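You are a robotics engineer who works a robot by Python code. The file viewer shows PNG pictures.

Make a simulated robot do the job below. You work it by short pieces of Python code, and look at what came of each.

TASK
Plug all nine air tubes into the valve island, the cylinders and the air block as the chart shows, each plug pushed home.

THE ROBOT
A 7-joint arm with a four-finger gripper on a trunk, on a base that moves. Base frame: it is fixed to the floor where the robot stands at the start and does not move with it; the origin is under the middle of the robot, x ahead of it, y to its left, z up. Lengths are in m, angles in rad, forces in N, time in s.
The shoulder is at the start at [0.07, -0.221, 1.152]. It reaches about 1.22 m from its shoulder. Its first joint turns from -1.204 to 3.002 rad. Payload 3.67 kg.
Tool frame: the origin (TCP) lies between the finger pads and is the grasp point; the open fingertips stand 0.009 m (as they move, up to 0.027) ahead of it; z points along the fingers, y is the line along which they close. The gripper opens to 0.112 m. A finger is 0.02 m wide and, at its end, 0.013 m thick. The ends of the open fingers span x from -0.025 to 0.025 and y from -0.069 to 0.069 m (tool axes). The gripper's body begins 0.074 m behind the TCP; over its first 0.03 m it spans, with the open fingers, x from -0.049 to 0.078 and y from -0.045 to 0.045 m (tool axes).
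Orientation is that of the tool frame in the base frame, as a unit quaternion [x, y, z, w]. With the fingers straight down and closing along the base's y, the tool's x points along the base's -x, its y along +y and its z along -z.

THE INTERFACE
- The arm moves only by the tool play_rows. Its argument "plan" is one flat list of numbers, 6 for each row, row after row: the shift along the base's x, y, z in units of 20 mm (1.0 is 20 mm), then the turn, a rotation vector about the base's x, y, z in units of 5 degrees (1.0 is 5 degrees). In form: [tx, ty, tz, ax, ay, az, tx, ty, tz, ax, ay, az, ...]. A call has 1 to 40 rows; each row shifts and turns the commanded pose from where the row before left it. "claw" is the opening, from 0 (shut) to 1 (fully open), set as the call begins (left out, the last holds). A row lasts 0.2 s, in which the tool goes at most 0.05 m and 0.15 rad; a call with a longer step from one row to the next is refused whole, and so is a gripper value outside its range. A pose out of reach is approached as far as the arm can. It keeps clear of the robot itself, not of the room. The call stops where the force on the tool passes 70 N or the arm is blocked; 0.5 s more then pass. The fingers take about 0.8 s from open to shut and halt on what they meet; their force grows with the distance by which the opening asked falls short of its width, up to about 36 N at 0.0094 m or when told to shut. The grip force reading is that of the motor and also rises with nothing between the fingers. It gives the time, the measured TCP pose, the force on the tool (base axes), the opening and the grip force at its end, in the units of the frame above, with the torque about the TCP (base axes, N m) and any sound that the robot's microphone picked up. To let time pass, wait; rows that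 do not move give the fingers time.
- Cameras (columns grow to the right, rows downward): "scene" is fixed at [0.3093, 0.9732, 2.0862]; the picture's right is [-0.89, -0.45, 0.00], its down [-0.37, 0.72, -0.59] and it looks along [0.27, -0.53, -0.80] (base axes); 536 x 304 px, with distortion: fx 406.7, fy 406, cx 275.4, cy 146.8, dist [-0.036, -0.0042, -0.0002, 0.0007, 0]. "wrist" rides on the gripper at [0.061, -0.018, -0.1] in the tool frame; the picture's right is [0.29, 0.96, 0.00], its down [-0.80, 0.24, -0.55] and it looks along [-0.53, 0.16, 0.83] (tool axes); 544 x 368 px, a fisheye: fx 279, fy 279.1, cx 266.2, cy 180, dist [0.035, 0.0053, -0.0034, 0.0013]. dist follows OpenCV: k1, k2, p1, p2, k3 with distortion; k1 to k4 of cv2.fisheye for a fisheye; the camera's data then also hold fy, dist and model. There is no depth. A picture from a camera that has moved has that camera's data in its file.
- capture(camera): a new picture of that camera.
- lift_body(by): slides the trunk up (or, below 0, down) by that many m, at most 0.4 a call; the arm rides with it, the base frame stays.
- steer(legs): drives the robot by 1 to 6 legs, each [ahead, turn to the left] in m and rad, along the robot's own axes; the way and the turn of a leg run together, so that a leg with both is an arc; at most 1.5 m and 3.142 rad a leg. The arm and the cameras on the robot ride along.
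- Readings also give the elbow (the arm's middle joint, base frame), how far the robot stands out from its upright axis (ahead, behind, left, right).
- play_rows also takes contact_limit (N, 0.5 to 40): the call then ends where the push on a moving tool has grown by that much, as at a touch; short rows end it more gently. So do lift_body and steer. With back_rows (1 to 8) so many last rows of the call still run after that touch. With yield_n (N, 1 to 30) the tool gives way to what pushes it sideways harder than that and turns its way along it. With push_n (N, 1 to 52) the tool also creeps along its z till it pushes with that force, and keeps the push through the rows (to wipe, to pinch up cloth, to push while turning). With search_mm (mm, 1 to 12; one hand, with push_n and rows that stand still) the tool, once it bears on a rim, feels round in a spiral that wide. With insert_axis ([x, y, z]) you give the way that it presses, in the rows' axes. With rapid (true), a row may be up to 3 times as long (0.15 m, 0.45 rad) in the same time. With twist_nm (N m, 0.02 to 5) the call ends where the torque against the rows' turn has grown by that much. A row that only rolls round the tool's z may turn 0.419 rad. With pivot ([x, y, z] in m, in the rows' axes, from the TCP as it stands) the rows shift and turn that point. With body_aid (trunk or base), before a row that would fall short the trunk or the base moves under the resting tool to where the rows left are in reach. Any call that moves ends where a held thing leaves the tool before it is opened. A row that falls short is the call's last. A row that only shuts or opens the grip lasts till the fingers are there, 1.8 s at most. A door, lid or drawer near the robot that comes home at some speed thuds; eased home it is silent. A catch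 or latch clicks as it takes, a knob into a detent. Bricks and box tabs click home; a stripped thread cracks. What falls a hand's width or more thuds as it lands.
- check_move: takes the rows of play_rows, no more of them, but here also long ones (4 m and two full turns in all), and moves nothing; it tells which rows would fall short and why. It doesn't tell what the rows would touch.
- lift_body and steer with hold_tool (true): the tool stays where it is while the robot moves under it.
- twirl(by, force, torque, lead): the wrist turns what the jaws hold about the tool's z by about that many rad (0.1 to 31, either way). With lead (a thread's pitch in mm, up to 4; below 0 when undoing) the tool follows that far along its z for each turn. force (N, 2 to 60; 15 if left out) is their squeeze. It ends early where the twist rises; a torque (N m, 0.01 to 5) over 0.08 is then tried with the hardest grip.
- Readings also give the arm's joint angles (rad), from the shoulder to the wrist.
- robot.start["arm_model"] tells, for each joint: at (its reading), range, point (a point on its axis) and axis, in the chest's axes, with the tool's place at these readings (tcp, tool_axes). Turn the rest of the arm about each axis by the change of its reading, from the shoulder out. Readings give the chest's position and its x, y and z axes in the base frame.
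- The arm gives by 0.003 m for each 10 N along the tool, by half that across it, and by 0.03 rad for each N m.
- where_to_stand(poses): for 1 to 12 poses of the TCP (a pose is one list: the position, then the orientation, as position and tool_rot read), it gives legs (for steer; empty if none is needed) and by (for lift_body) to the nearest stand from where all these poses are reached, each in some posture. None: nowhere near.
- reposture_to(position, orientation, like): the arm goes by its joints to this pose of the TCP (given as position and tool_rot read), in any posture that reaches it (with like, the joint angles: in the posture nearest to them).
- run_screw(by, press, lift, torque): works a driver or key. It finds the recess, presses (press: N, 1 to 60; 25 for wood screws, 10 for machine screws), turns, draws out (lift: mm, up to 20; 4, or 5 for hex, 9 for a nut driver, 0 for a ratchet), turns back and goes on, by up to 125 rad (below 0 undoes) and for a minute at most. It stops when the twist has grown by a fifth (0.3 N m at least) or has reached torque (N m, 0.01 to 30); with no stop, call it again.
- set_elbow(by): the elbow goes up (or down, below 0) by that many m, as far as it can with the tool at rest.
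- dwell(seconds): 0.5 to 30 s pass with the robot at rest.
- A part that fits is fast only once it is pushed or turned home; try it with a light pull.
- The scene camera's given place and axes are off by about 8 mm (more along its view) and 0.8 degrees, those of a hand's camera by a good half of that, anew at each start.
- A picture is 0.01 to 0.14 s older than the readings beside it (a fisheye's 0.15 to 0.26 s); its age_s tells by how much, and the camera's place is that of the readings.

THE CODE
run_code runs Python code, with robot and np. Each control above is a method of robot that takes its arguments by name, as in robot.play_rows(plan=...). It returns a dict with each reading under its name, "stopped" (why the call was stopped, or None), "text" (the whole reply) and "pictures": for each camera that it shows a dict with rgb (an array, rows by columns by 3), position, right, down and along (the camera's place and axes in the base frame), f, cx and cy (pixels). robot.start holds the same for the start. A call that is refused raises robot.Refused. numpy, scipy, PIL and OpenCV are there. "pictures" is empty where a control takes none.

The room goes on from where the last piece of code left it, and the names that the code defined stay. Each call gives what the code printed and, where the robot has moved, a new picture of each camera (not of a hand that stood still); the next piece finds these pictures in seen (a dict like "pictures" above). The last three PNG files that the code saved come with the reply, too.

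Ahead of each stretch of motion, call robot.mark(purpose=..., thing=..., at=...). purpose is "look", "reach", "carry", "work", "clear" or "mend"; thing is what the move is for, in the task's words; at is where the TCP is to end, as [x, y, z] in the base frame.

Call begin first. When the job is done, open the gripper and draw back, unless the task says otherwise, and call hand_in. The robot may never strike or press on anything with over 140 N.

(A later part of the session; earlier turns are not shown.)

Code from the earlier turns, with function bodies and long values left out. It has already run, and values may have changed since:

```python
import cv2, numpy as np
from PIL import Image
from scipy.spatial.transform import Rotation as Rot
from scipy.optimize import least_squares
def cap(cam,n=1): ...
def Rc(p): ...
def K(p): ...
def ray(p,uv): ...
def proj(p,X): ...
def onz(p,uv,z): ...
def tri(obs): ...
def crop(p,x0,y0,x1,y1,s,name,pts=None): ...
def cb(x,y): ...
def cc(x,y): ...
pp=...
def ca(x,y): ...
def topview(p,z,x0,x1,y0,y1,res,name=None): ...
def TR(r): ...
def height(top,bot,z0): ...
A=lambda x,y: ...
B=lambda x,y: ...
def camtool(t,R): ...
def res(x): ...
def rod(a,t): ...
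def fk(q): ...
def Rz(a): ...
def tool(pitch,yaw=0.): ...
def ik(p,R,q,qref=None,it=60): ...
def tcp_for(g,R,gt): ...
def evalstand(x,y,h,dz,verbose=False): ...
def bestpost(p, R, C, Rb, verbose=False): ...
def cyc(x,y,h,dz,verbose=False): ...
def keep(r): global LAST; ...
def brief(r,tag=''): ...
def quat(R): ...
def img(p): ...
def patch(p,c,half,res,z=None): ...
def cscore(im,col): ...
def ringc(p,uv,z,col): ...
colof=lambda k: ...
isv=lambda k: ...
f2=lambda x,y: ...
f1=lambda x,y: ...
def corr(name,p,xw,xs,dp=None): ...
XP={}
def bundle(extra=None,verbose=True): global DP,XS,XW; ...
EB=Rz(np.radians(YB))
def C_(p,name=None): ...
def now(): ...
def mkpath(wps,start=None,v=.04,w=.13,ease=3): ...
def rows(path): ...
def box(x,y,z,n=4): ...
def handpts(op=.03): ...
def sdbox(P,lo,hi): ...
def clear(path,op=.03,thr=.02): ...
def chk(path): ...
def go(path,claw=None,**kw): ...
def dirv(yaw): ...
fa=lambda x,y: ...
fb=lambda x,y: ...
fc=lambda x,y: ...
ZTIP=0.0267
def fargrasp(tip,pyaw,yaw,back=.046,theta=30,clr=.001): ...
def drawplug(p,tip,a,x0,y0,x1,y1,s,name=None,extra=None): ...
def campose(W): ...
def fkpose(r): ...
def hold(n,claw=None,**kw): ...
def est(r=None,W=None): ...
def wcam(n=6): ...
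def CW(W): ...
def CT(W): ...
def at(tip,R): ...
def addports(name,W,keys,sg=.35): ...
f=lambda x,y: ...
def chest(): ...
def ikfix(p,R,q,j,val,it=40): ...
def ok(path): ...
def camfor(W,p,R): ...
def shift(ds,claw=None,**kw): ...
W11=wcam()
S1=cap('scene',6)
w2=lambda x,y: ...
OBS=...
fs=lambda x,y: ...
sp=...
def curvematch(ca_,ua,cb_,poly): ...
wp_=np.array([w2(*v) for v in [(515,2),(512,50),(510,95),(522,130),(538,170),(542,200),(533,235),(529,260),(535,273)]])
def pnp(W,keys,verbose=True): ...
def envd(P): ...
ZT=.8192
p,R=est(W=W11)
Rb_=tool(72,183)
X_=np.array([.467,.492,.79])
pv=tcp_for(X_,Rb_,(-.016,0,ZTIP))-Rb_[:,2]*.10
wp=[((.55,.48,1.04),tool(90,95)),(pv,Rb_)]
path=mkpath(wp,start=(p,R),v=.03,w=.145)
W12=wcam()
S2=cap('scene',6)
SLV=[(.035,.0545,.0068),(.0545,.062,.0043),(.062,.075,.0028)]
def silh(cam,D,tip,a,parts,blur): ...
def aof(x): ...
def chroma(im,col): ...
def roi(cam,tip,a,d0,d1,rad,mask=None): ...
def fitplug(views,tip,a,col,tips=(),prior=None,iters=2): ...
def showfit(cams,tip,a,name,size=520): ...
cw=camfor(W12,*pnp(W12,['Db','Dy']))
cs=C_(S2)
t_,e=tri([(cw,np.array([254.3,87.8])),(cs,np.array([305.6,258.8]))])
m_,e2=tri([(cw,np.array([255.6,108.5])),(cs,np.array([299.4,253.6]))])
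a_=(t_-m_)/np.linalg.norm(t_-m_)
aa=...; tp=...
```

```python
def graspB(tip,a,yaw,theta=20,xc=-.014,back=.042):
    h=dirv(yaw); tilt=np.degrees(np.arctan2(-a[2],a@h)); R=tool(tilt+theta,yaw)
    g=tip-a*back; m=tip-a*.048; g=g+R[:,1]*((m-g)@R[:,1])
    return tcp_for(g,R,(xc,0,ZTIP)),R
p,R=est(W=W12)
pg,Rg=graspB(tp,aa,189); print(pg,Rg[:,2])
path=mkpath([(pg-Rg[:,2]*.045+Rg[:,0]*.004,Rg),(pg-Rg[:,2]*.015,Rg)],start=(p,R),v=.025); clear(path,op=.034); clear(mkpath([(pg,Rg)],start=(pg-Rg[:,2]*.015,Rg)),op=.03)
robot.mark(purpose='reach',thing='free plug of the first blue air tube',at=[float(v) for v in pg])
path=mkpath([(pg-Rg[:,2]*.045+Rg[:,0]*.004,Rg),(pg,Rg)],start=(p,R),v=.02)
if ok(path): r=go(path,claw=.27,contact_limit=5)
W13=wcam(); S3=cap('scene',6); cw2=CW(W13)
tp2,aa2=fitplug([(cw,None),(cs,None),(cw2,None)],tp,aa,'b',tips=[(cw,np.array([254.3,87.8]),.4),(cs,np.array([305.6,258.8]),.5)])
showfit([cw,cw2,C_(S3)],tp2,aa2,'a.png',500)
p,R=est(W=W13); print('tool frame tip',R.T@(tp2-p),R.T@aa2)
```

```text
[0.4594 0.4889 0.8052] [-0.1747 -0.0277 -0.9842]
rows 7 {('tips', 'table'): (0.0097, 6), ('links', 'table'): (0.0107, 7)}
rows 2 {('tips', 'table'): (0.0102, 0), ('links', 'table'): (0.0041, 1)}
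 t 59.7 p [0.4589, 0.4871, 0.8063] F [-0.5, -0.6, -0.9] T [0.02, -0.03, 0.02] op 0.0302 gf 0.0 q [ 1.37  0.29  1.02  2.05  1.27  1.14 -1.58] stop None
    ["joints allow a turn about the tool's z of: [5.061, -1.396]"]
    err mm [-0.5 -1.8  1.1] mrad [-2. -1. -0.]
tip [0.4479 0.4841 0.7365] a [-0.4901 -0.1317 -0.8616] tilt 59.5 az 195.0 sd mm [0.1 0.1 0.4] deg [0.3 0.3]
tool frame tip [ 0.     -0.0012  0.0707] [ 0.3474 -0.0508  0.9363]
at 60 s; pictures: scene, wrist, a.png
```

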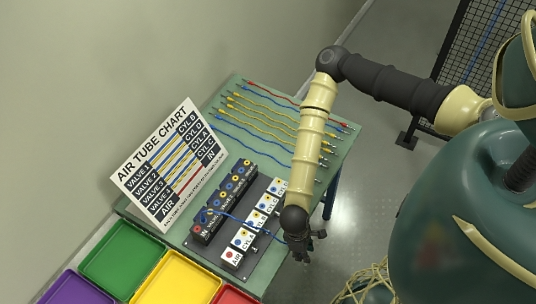

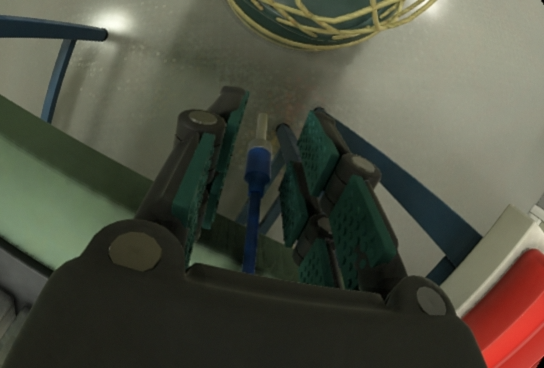

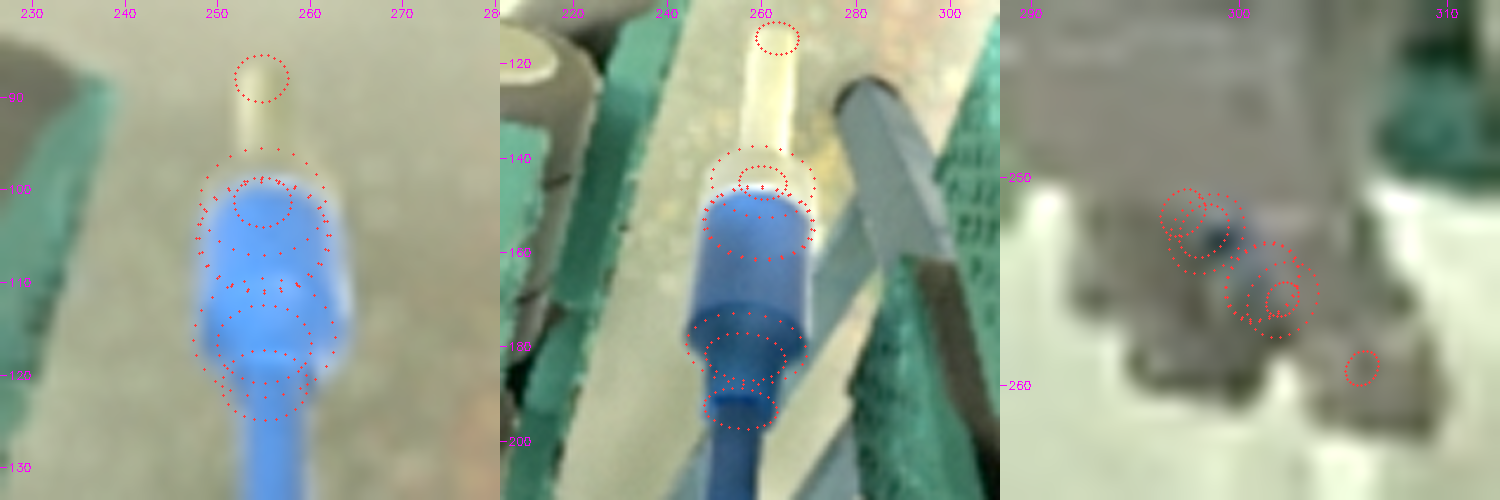

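```python
r=shift([aa2*.002,aa2*.002],contact_limit=5)
W14=wcam(); p14,R14=est(W=W14)
r=hold(1,0.0)
W15=wcam(); p,R=est(W=W15)
tt=R14.T@(tp2-p14); at_=R14.T@aa2; print(tt,at_)
at_[1]=0; at_/=np.linalg.norm(at_); tt[1]=0
g=CT(W15); g['rgb']=(255*(W15['f32']/255)**.5).astype(np.uint8); a=drawplug(g,tt,at_,235,95,295,215,9)
g=CT(W14); g['rgb']=(255*(W14['f32']/255)**.5).astype(np.uint8); b=drawplug(g,R14.T@(tp2-p14),R14.T@aa2,235,95,295,215,9)
Image.fromarray(np.hstack([b,a])).save('a.png')
```

```text
t 60.5 p [0.4562, 0.4862, 0.8019] F [0.9, 0.5, 0.2] T [0.03, 0.03, 0.0] op 0.0302 gf 0.1 q [ 1.37  0.29  1.01  2.05  1.27  1.14 -1.58] stop None
    ["joints allow a turn about the tool's z of: [5.061, -1.571]"]
 t 61.3 p [0.4576, 0.4877, 0.8017] F [-0.2, -0.5, 0.0] T [-0.02, 0.04, -0.03] op 0.0144 gf 35.4 q [ 1.37  0.29  1.01  2.05  1.27  1.14 -1.58] stop None
    ['mean force: [0.0, -0.12, 0.02]', "joints allow a turn about the tool's z of: [5.061, -1.571]"]
[-0.001  -0.0011  0.0669] [ 0.3482 -0.0515  0.936 ]
at 61 s; pictures: scene, wrist, a.png
```

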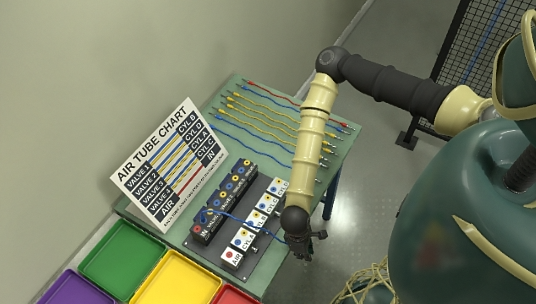

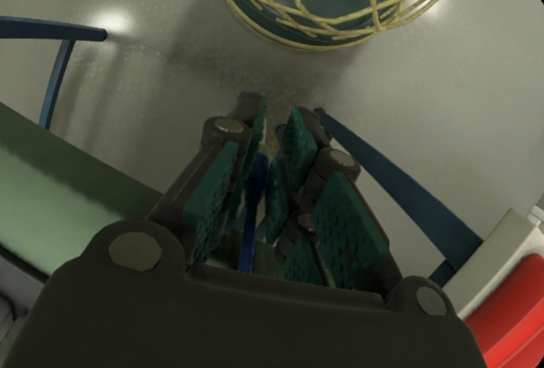

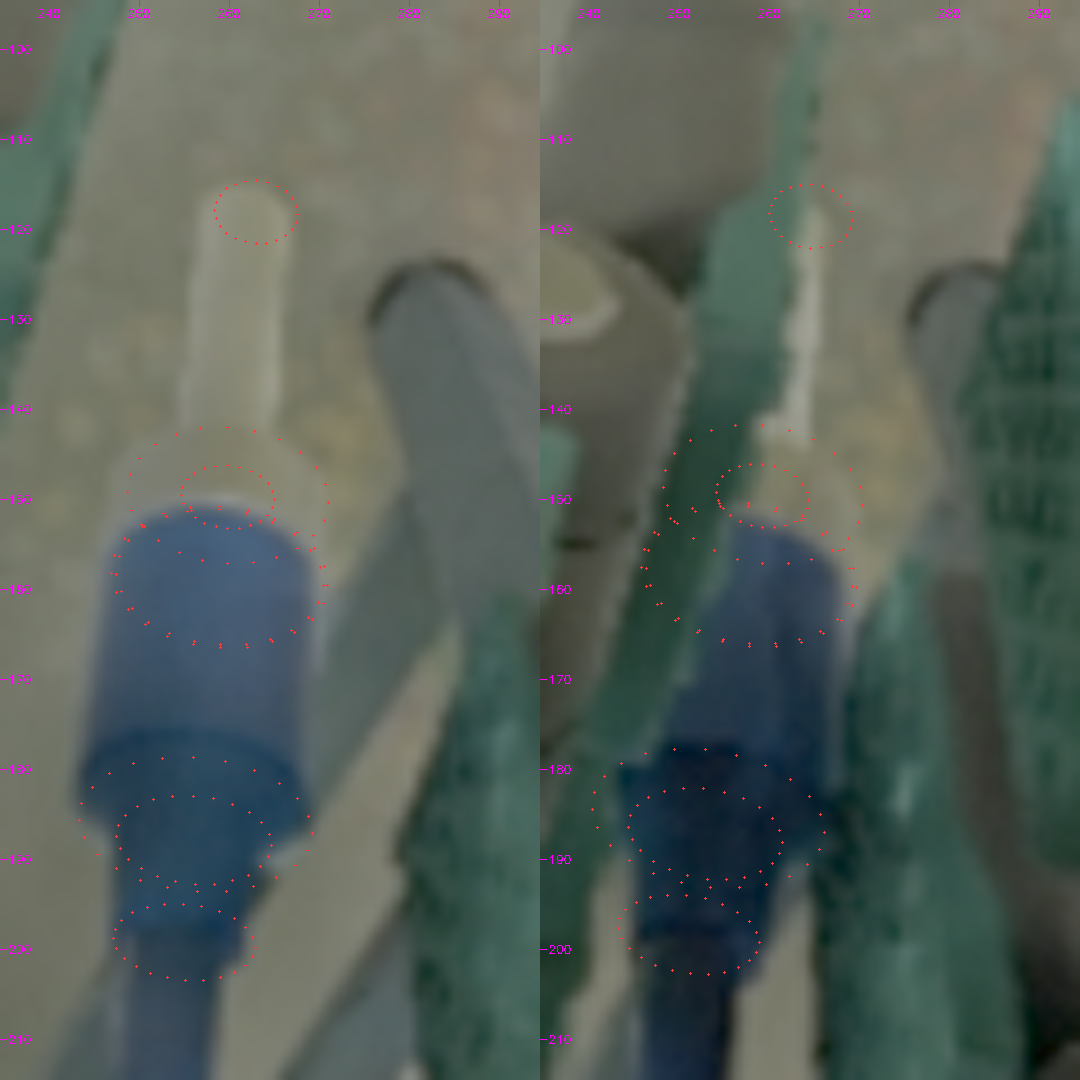

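```python
GT=np.array([-.001,-.0004,.0667]); GA=at_.copy()
def upright(yaw): return tool(90+np.degrees(np.arctan2(GA[0],GA[2])),yaw)
Ri=upright(180); tip0=p+R@GT
wp=[at(tip0+[-.004,0,.05],R),at((.47,.495,.885),tool(88,186)),at((.57,.50,.935),tool(104,182)),at(XP['Bb']+[-.004,0,.035],Ri),at(XP['Bb']+[0,0,.02],Ri)]
path=mkpath(wp,start=(p,R),v=.03); clear(path,op=.014)
robot.mark(purpose='carry',thing='first blue air tube to the blue port of cylinder B',at=[float(v) for v in wp[-1][0]])
if ok(path): r=go(path)
W16=wcam(); S4=cap('scene',6); p,R=pnp(W16,[k for k in pp]); print('tip',(p+R@GT-XP['Bb'])*1000,R@GA)
g=CT(W16); g['rgb']=(255*(W16['f32']/255)**.6).astype(np.uint8); drawplug(g,GT,GA,170,30,370,230,5,'a.png',proj(camfor(W16,p,R),[XP[k] for k in pp]))
drawplug(C_(S4),p+R@GT,R@GA,180,150,320,280,8,'b.png');
```

```text
rows 14 {('tips', 'table'): (0.0163, 0), ('links', 'table'): (0.0084, 0)}
 t 64.5 p [0.6208, 0.5029, 0.9592] F [0.1, 0.1, -0.3] T [0.02, -0.01, -0.05] op 0.0144 gf 35.8 q [ 1.61  0.3   1.12  2.12  0.99  1.26 -1.29] stop None
    ["joints allow a turn about the tool's z of: [5.236, -2.269]"]
    err mm [ 0.5 -0.9 -1.3] mrad [2. 0. 0.]
pnp ['3b', '3y', '4b', '4y', 'AIR', 'Ab', 'By', 'Cb', 'Cy', 'Db', 'Dy'] shift mm [-0.6   0.1   0.29] mrad [-1.1  0.4  0.6] px [0.1 0.1 0.  0.  0.1 0.1 0.  0.  0.  0.1 0.1]
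tip [ 0.3678 -0.6552 20.0798] [ 0.0017  0.0002 -1.    ]
at 65 s; pictures: scene, wrist, a.png, b.png
```

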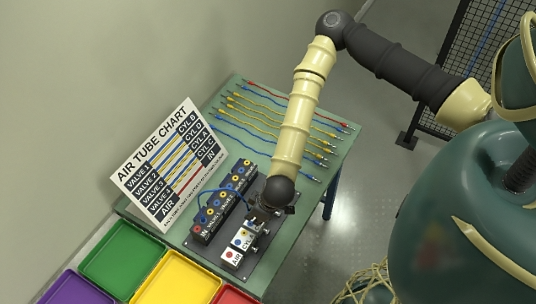

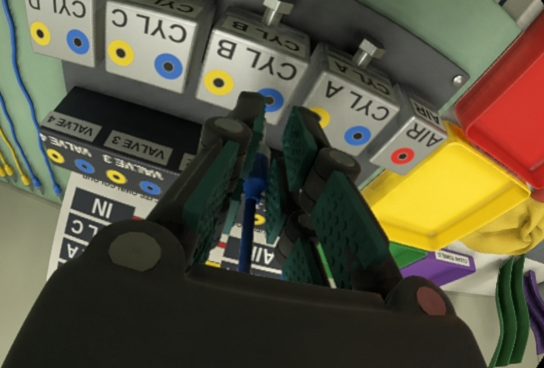

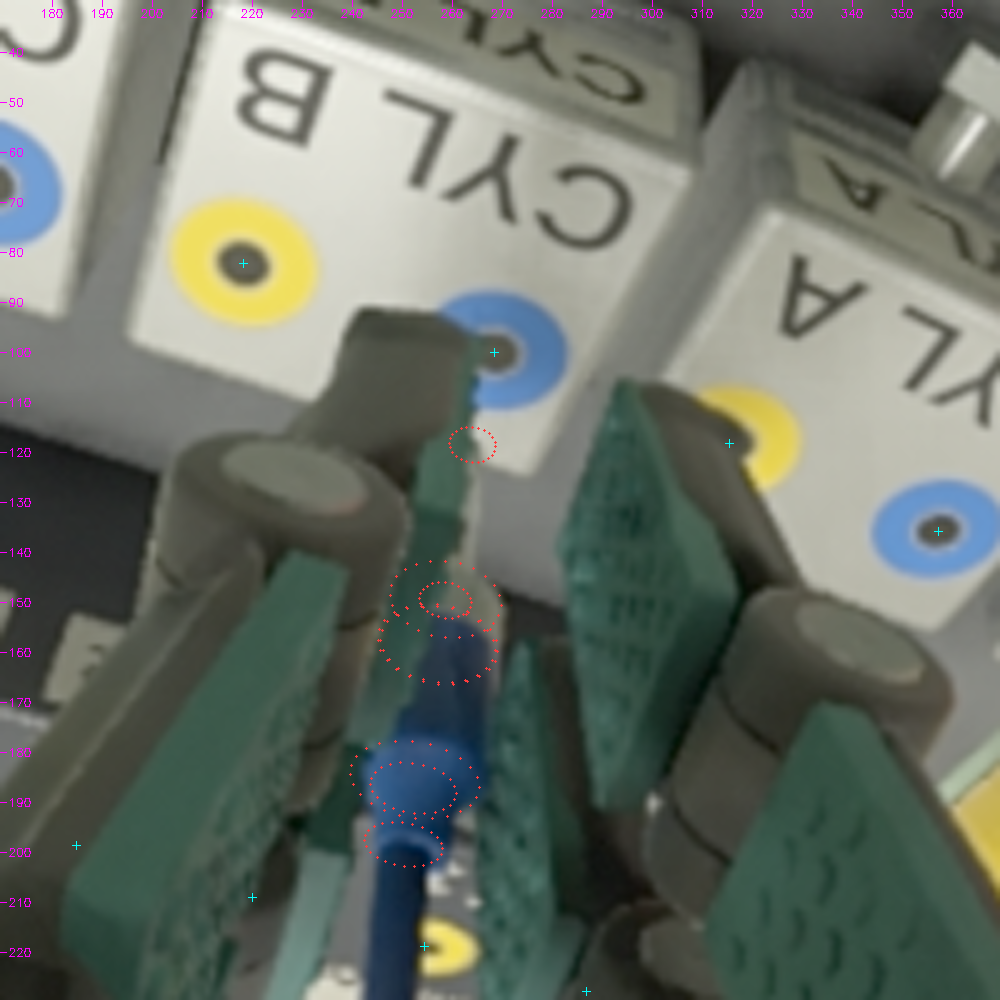

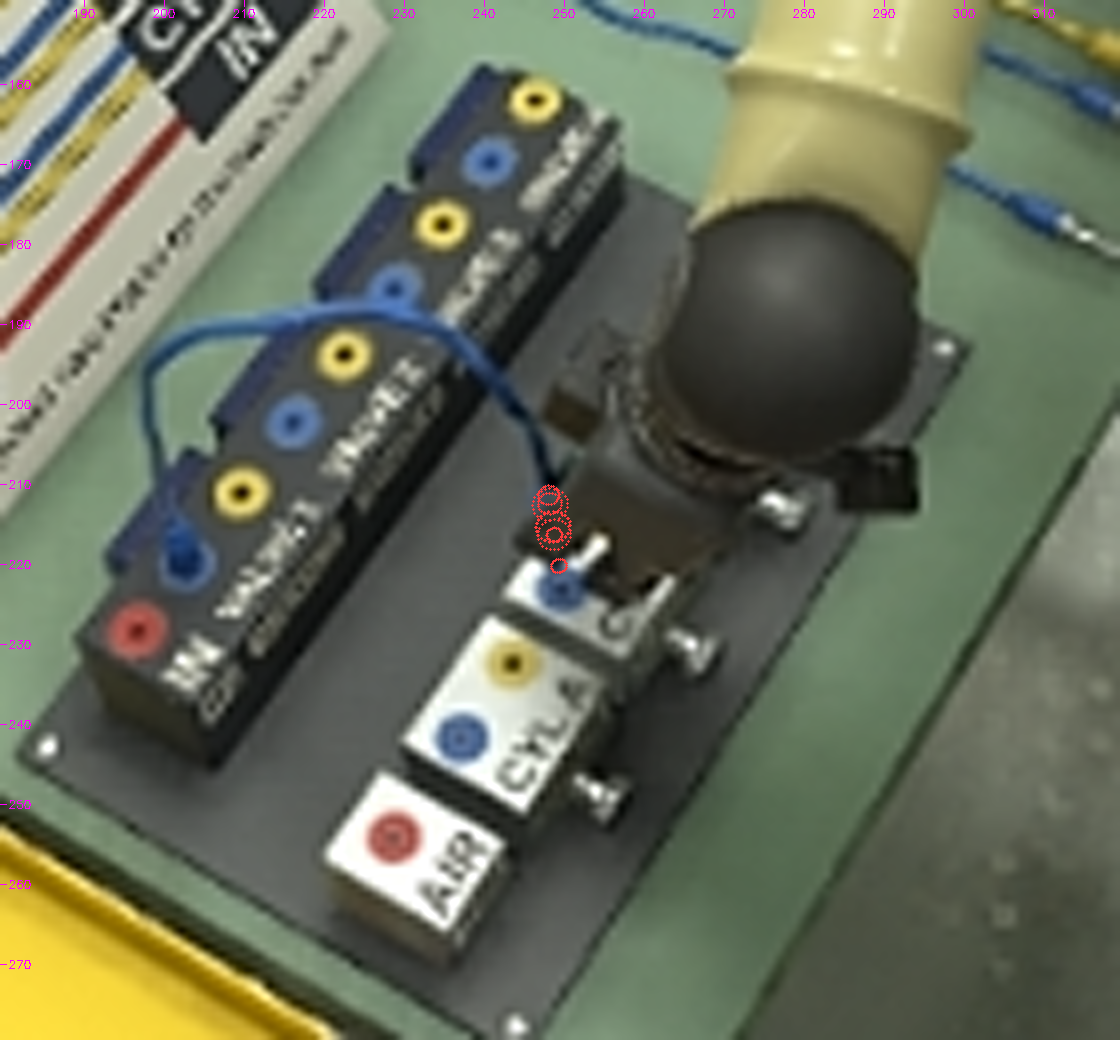

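```python
def inhand(Ws,name,gam=.6):
    outs=[]
    for W in Ws:
        g=CT(W); sub=W['f32'][95:215,240:285]; g['rgb']=np.clip(255*(W['f32']/np.percentile(sub,97))**gam,0,255).astype(np.uint8)
        outs.append(crop(g,240,95,285,215,9,None)); outs.append(drawplug(g,GT,GA,240,95,285,215,9))
    Image.fromarray(np.hstack(outs)).save(name)
inhand([W15,W16],'a.png'); print(proj(CT(W16),GT))
```

```text
[[264.0322 118.5037]]
at 65 s; pictures: a.png
```

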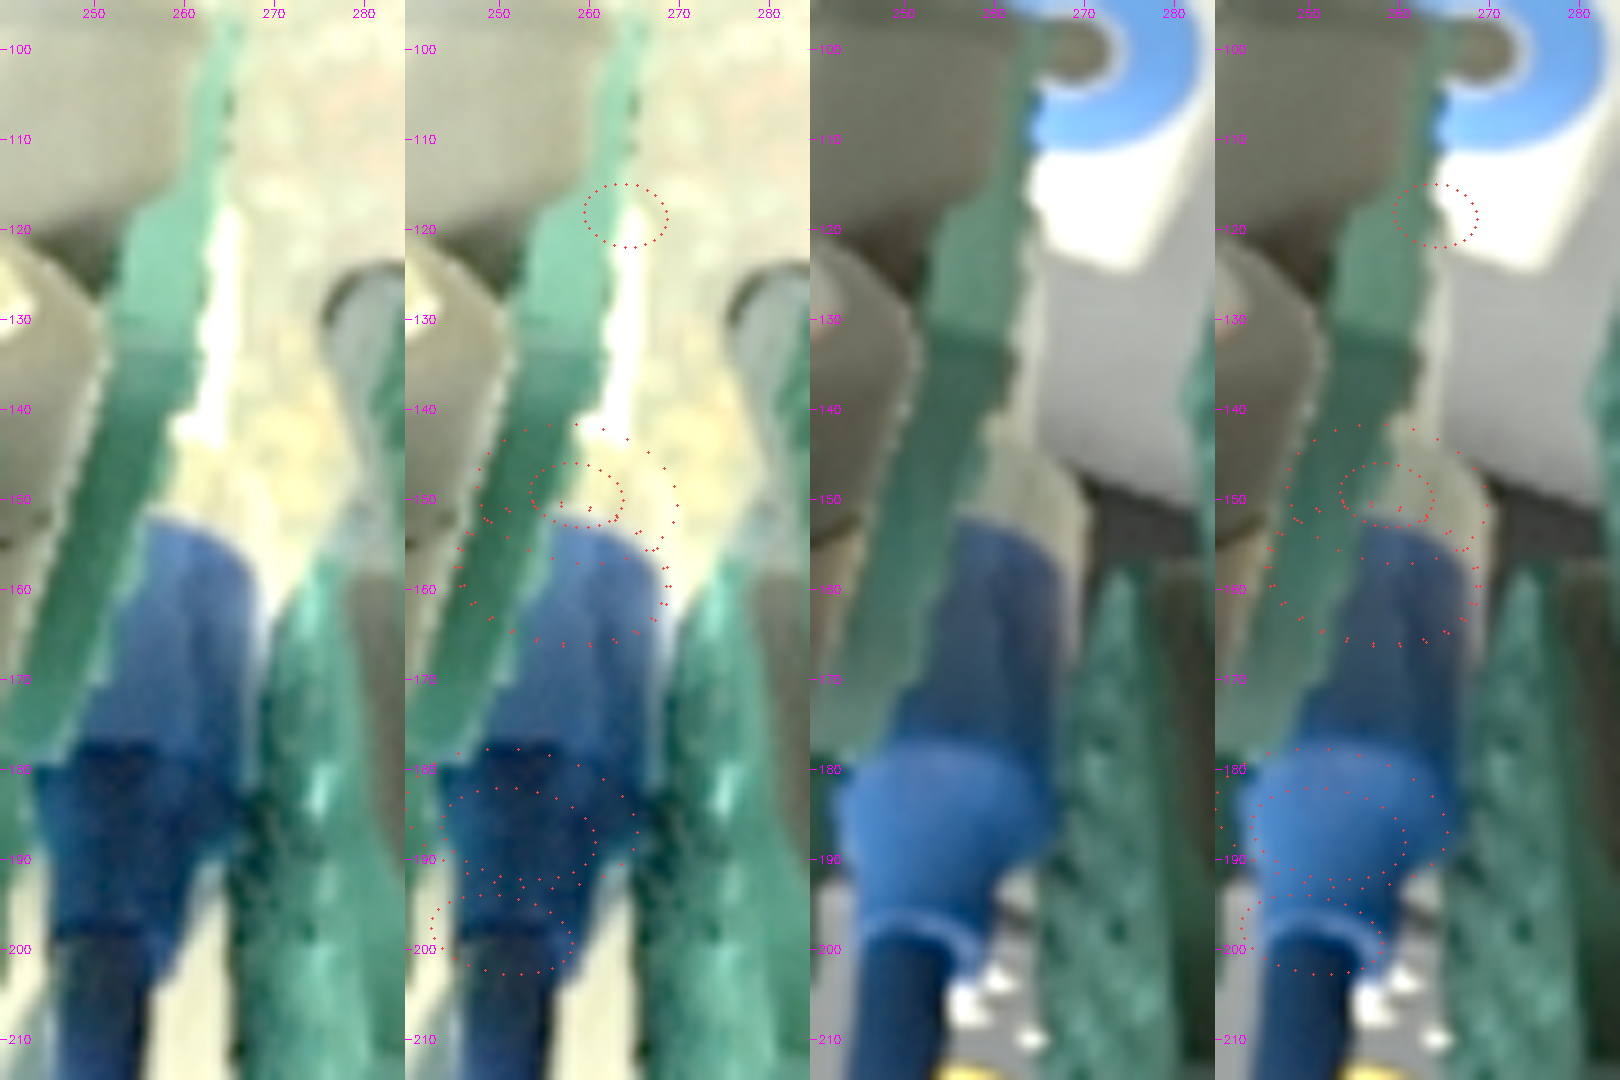

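```python
GT=np.array([-.001,-.0017,.0667]); GA=np.array([.348,-.042,.936]); GA/=np.linalg.norm(GA)
def upright(yaw):
    R=tool(90+np.degrees(np.arctan2(GA[0],GA[2])),yaw); a=R@GA; ax=np.cross(a,[0,0,-1.]); 
    return Rot.from_rotvec(ax).as_matrix()@R
def linpath(wps,start,steps):
    P=[start[0]];Rs=[Rot.from_matrix(start[1])]
    for (p,R),n in zip(wps,steps):
        p0=P[-1];R0=Rs[-1]; dv=(Rot.from_matrix(R)*R0.inv()).as_rotvec()
        for i in range(1,n+1): P.append(p0+(p-p0)*i/n); Rs.append(Rot.from_rotvec(dv*i/n)*R0)
    return np.array(P),Rot.concatenate(Rs)
def enter(k,yaw,p,R,thing):
    Ri=upright(yaw)
    robot.mark(purpose='work',thing=thing,at=[float(v) for v in at(XP[k]+[0,0,-.026],Ri)[0]])
    path=linpath([at(XP[k]+[0,0,.006],Ri),at(XP[k]+[0,0,-.012],Ri)],(p,R),[3,4])
    r=go(path,contact_limit=7)
    W=wcam(4); p,R=pnp(W,list(pp)); d=(p+R@GT-XP[k]); print('tip',d*1000); return d,W
d,W17=enter('Bb',180,p,R,'second plug of the first blue tube into the blue port of cylinder B')
inhand([W16,W17],'a.png')
```

```text
t 66.2 p [0.6193, 0.5033, 0.9422] F [-0.2, -0.1, 0.6] T [-0.04, 0.05, -0.01] op 0.0144 gf 35.9 q [ 1.57  0.32  1.12  2.11  0.94  1.22 -1.28] stop stopped in row 6: the force on the tool changed by as much as was asked; the commanded pose now lies on the row's line, as far along as the tool got
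    ["joints allow a turn about the tool's z of: [5.585, -2.443]", "stopped in row 6: the force on the tool changed by as much as was asked; the commanded pose now lies on the row's line, as far along as the tool got"]
    err mm [-1.1  0.8 13.7] mrad [-1.  2. -3.]
pnp ['IN', '3b', '3y', '4b', '4y', 'AIR', 'By', 'Cb', 'Cy', 'Db', 'Dy'] shift mm [-0.48 -0.74 -0.53] mrad [-0.4  0.2  0.2] px [3.8 0.1 0.2 0.1 0.2 0.1 0.1 0.  0.  0.  0. ]
tip [-0.2177  0.1037  1.133 ]
at 66 s; pictures: scene, wrist, a.png
```

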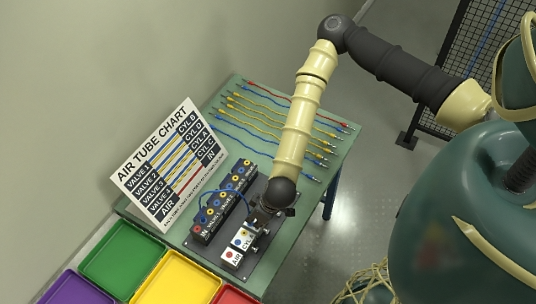

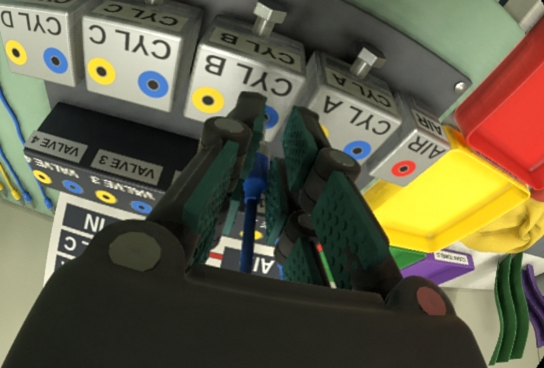

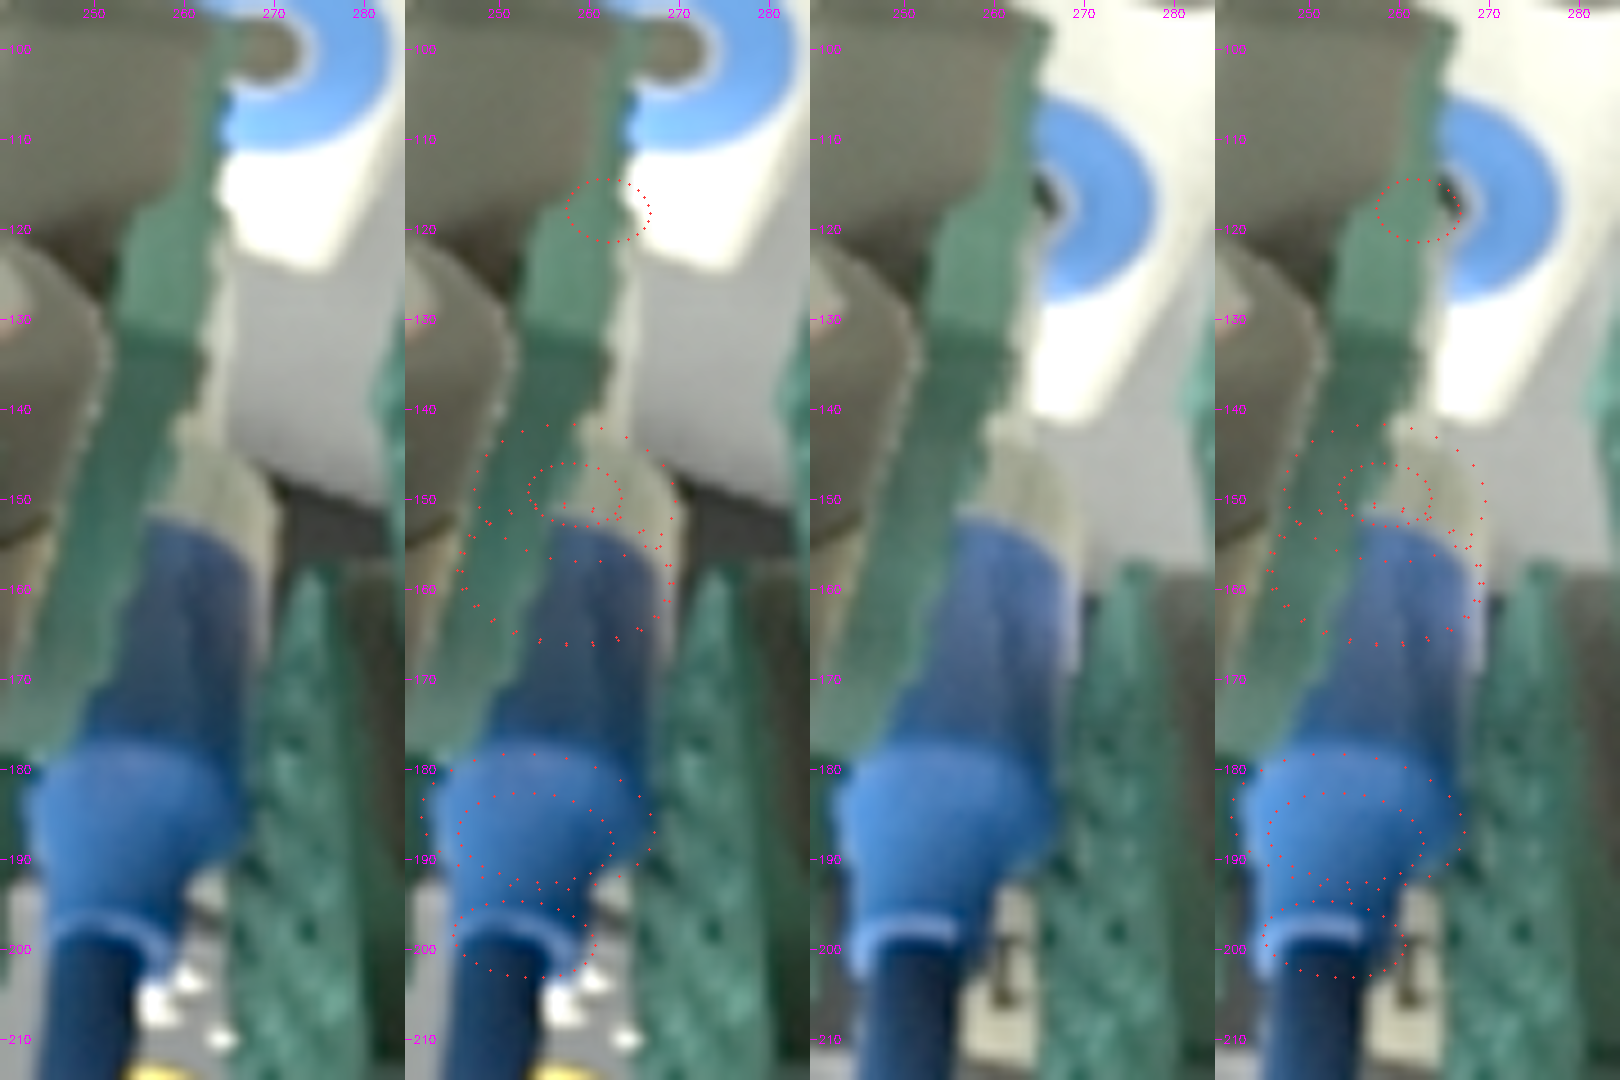

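```python
GT=GT+np.array([-.0016,0,.0006])
r=shift([[-.0016,0,0]])
r=hold(2,push_n=20,search_mm=3,insert_axis=[0,0,-1])
W18=wcam(4); p,R=pnp(W18,list(pp)); print('tip',(p+R@GT-XP['Bb'])*1000)
inhand([W17,W18],'a.png')
```

```text
t 66.6 p [0.618, 0.503, 0.9412] F [-0.4, 0.0, 0.4] T [0.02, 0.02, -0.01] op 0.0144 gf 35.6 q [ 1.57  0.32  1.11  2.12  0.94  1.23 -1.27] stop None
    ["joints allow a turn about the tool's z of: [5.585, -2.443]"]
 t 71.9 p [0.6177, 0.5024, 0.9125] F [-1.0, -1.6, 0.1] T [-0.04, 0.08, -0.01] op 0.0144 gf 35.2 q [ 1.55  0.28  1.06  2.11  0.81  1.25 -1.2 ] stop stopped in row 2: it sank and bears again, or is held from two sides; the commanded pose is now the measured one
    ['mean force: [-0.39, 0.04, 7.74]', "joints allow a turn about the tool's z of: [5.76, -2.618]", 'the tool went since the first touch: [0.0004, 0.0005, -0.0178]', 'stopped in row 2: it sank and bears again, or is held from two sides; the commanded pose is now the measured one']
pnp ['3y', '4b', '4y', 'AIR', 'Cb', 'Cy', 'Db'] shift mm [ 0.02 -0.08  0.6 ] mrad [-0.9 -0.3  0.4] px [0.2 0.1 0.1 0.  0.  0.1 0. ]
tip [  4.6251  -1.0249 -24.6816]
at 72 s; pictures: scene, wrist, a.png
```

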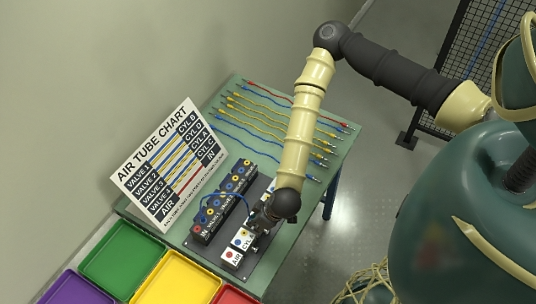

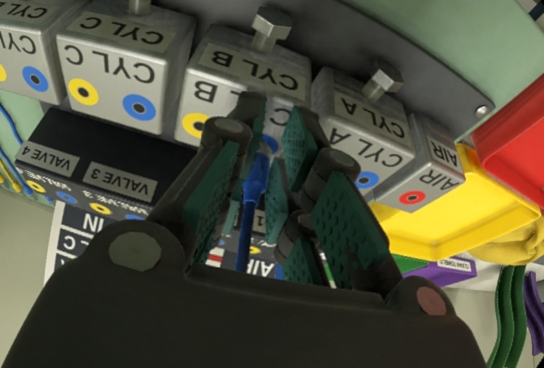

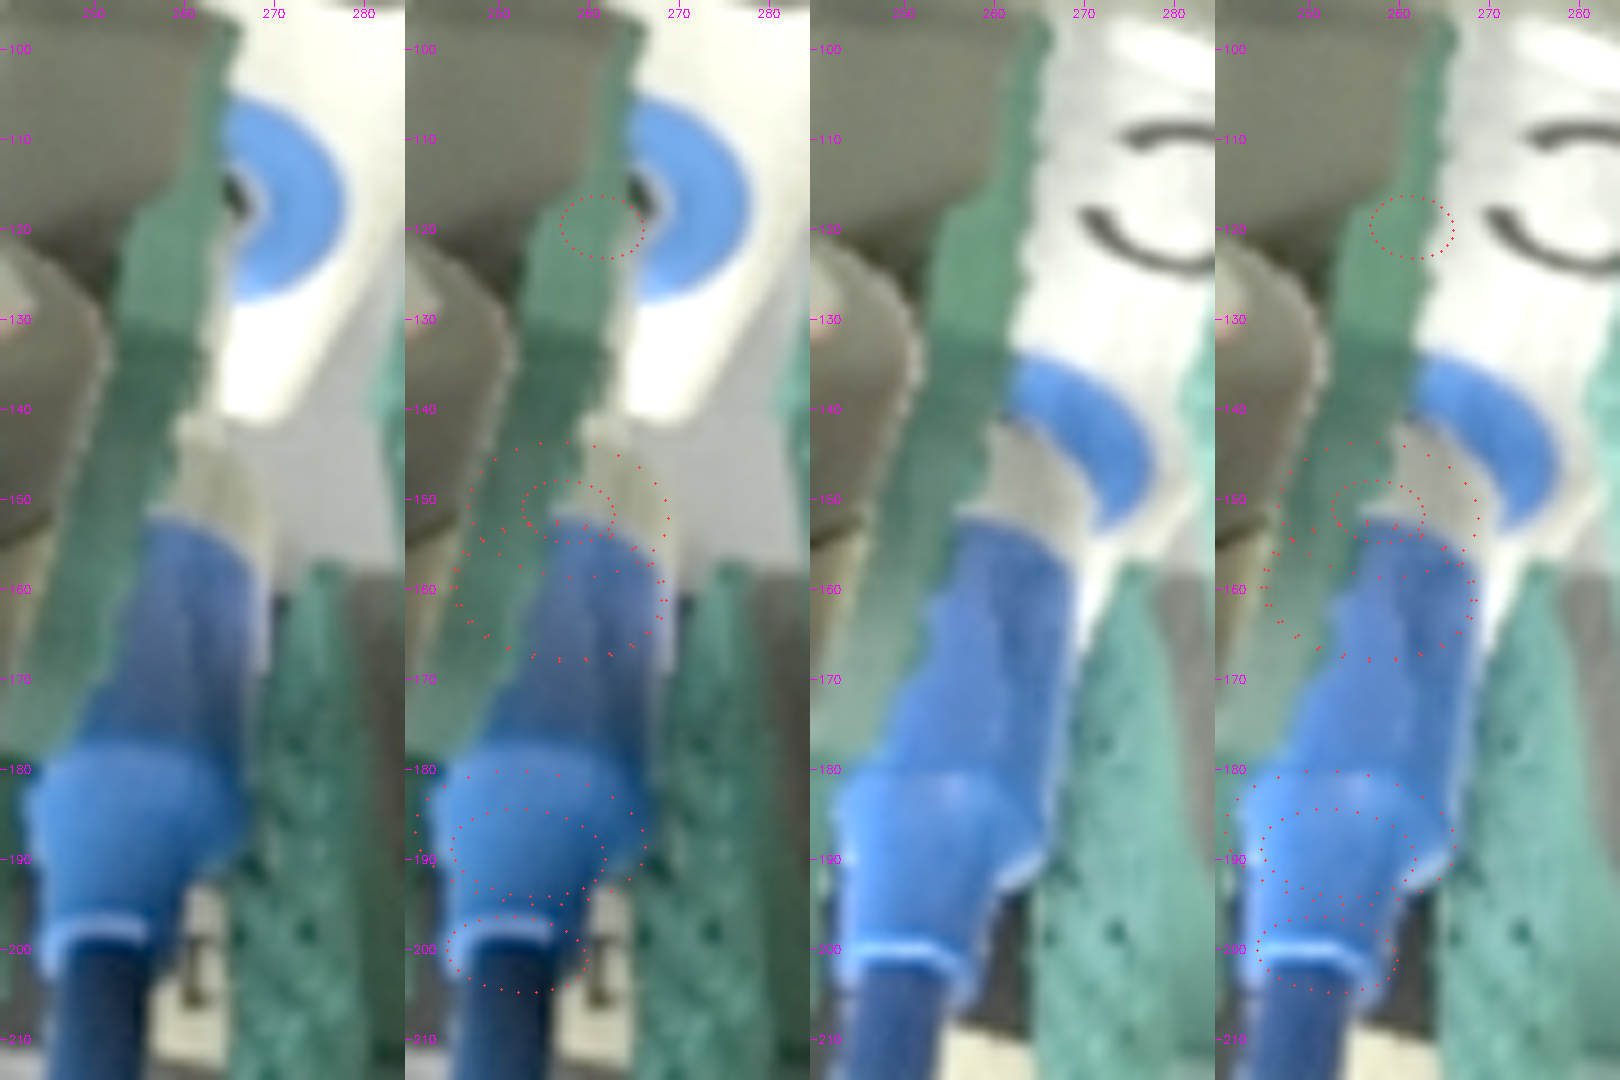

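```python
print('front corner',(p+R@[.025,0,ZTIP]-XP['Bb'])*1000,'z axis',R[:,2],'GA',R@GA)
print('port in tool',R.T@(XP['Bb']-p),'down in tool',R.T@[0,0,-1])
r=shift([[0,0,-.003]]*3,contact_limit=26)
W19=wcam(4); p,R=pnp(W19,list(pp)); print('tip',(p+R@GT-XP['Bb'])*1000,'front corner',(p+R@[.025,0,ZTIP]-XP['Bb'])*1000)
inhand([W18,W19],'a.png')
```

```text
front corner [-37.5812  -0.0003   0.4299] z axis [ 0.4235  0.0178 -0.9057] GA [ 0.0814 -0.0247 -0.9964]
port in tool [-0.0089 -0.0002  0.043 ] down in tool [ 0.4235 -0.0169  0.9057]
 t 73.4 p [0.6176, 0.5026, 0.9124] F [1.2, -0.2, 2.2] T [-0.05, 0.09, 0.04] op 0.0144 gf 36.1 q [ 1.55  0.28  1.05  2.11  0.81  1.25 -1.2 ] stop stopped in row 3: the force on the tool changed by as much as was asked; the commanded pose now lies on the row's line, as far along as the tool got
    ["joints allow a turn about the tool's z of: [5.76, -2.618]", "stopped in row 3: the force on the tool changed by as much as was asked; the commanded pose now lies on the row's line, as far along as the tool got"]
pnp ['1b', '3y', '4b', '4y', 'AIR', 'Cb', 'Cy', 'Db'] shift mm [-0.33 -0.3   0.73] mrad [-0.7 -0.6  0. ] px [2.8 0.2 0.  0.2 0.1 0.  0.1 0. ]
tip [  4.8634  -1.1059 -24.643 ] front corner [-37.4627  -0.0261   0.2638]
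at 73 s; pictures: scene, wrist, a.png
```

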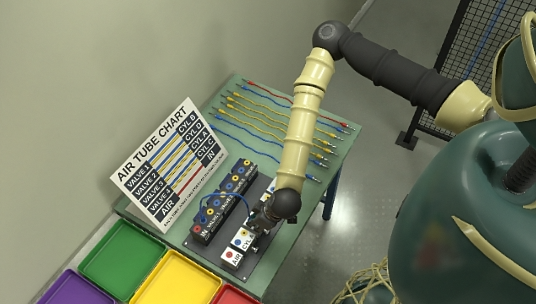

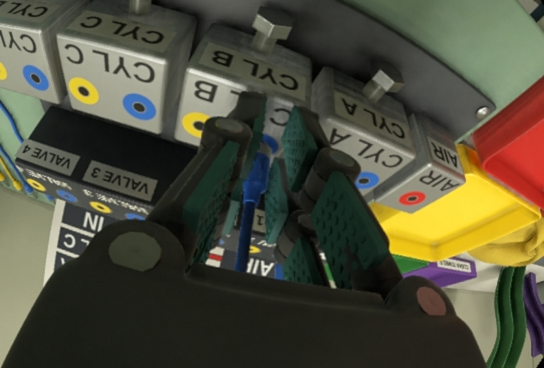

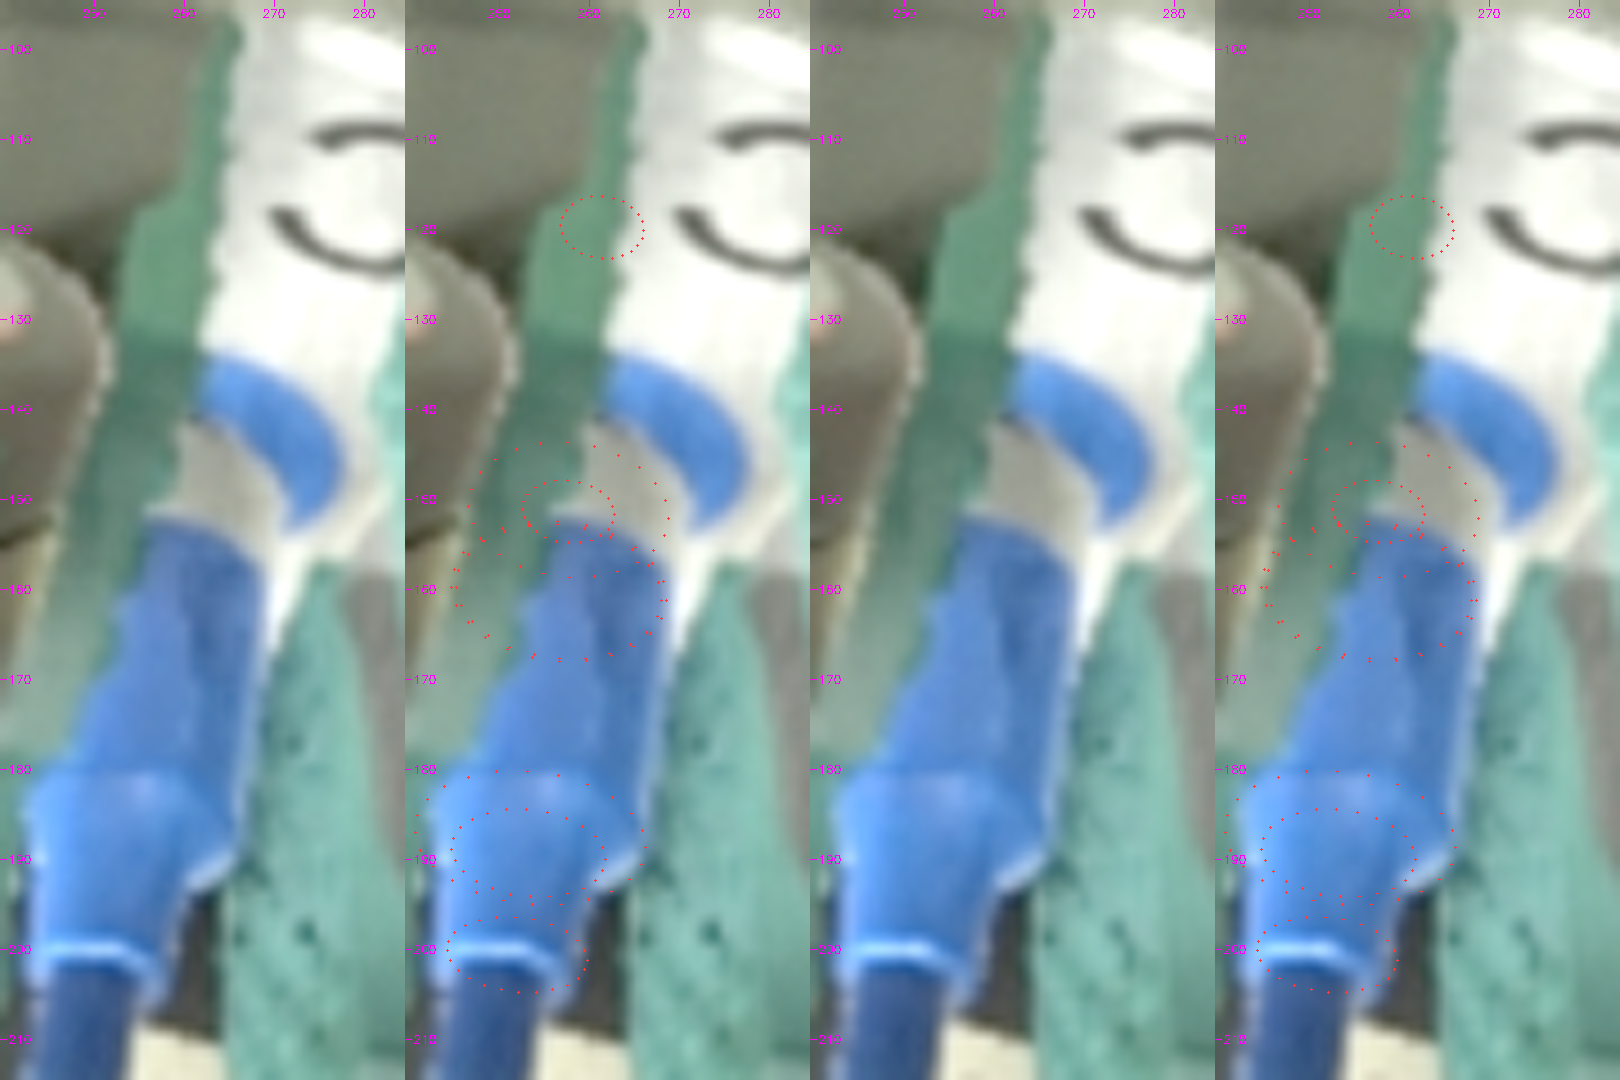

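```python
robot.mark(purpose='mend',thing='second plug of the first blue tube in cylinder B',at=[float(v) for v in p])
Rn=tool(104,180); pn=tcp_for(XP['Bb']+[0,0,.017],Rn,(-.015,0,ZTIP)); print(pn-p, pn+Rn@[.025,0,ZTIP]-XP['Bb'])
path=linpath([(p,R),(pn,Rn)],(p,R),[2,3])
r=go(path,claw=.19)
r=hold(1,0.0)
W20=wcam(4); p,R=pnp(W20,list(pp)); print('front corner',(p+R@[.025,0,ZTIP]-XP['Bb'])*1000)
robot.mark(purpose='work',thing='press the plug home in the blue port of cylinder B',at=[float(v) for v in p+[0,0,-.002]])
r=shift([[0,0,-.003]]*4,contact_limit=28)
W21=wcam(4); p,R=pnp(W21,list(pp)); print('front corner',(p+R@[.025,0,ZTIP]-XP['Bb'])*1000)
inhand([W20,W21],'a.png')
```

```text
[0.0053 0.0004 0.0042] [-0.0388  0.      0.0073]
 t 75.0 p [0.623, 0.5022, 0.9171] F [0.0, 0.2, -0.6] T [0.02, -0.02, 0.0] op 0.0211 gf 0.2 q [ 1.58  0.28  1.09  2.04  1.08  1.18 -1.36] stop None
    ["joints allow a turn about the tool's z of: [5.236, -2.269]"]
    err mm [-0.5 -1.2 -0.5] mrad [ 5.  2. -5.]
 t 75.6 p [0.6238, 0.503, 0.9175] F [1.0, 0.2, 0.5] T [0.0, -0.05, -0.01] op 0.0145 gf 35.9 q [ 1.58  0.29  1.09  2.04  1.08  1.17 -1.36] stop None
    ['mean force: [0.25, 0.43, 0.47]', "joints allow a turn about the tool's z of: [5.236, -2.269]"]
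pnp ['3y', '4b', '4y', 'AIR', 'Cb', 'Cy', 'Db'] shift mm [ 0.07 -0.08 -0.48] mrad [2.3 1.6 0.1] px [1.9 0.1 0.1 0.1 0.  0.1 0.1]
front corner [-38.443   -0.1607   7.0534]
 t 76.8 p [0.6234, 0.5035, 0.9129] F [-1.6, 1.1, 22.5] T [-0.03, -0.42, 0.01] op 0.0145 gf 35.7 q [ 1.56  0.29  1.09  2.03  1.05  1.18 -1.35] stop None
    ["joints allow a turn about the tool's z of: [5.585, -2.269]", 'heard: snap']
pnp ['3y', '4b', '4y', 'AIR', 'Cb', 'Cy', 'Db'] shift mm [-0.25 -1.44  0.31] mrad [-0.6  0.2 -0.1] px [2.  0.  0.1 0.  0.1 0.1 0.2]
front corner [-38.4636  -0.0605   3.3366]
at 77 s; pictures: scene, wrist, a.png
```

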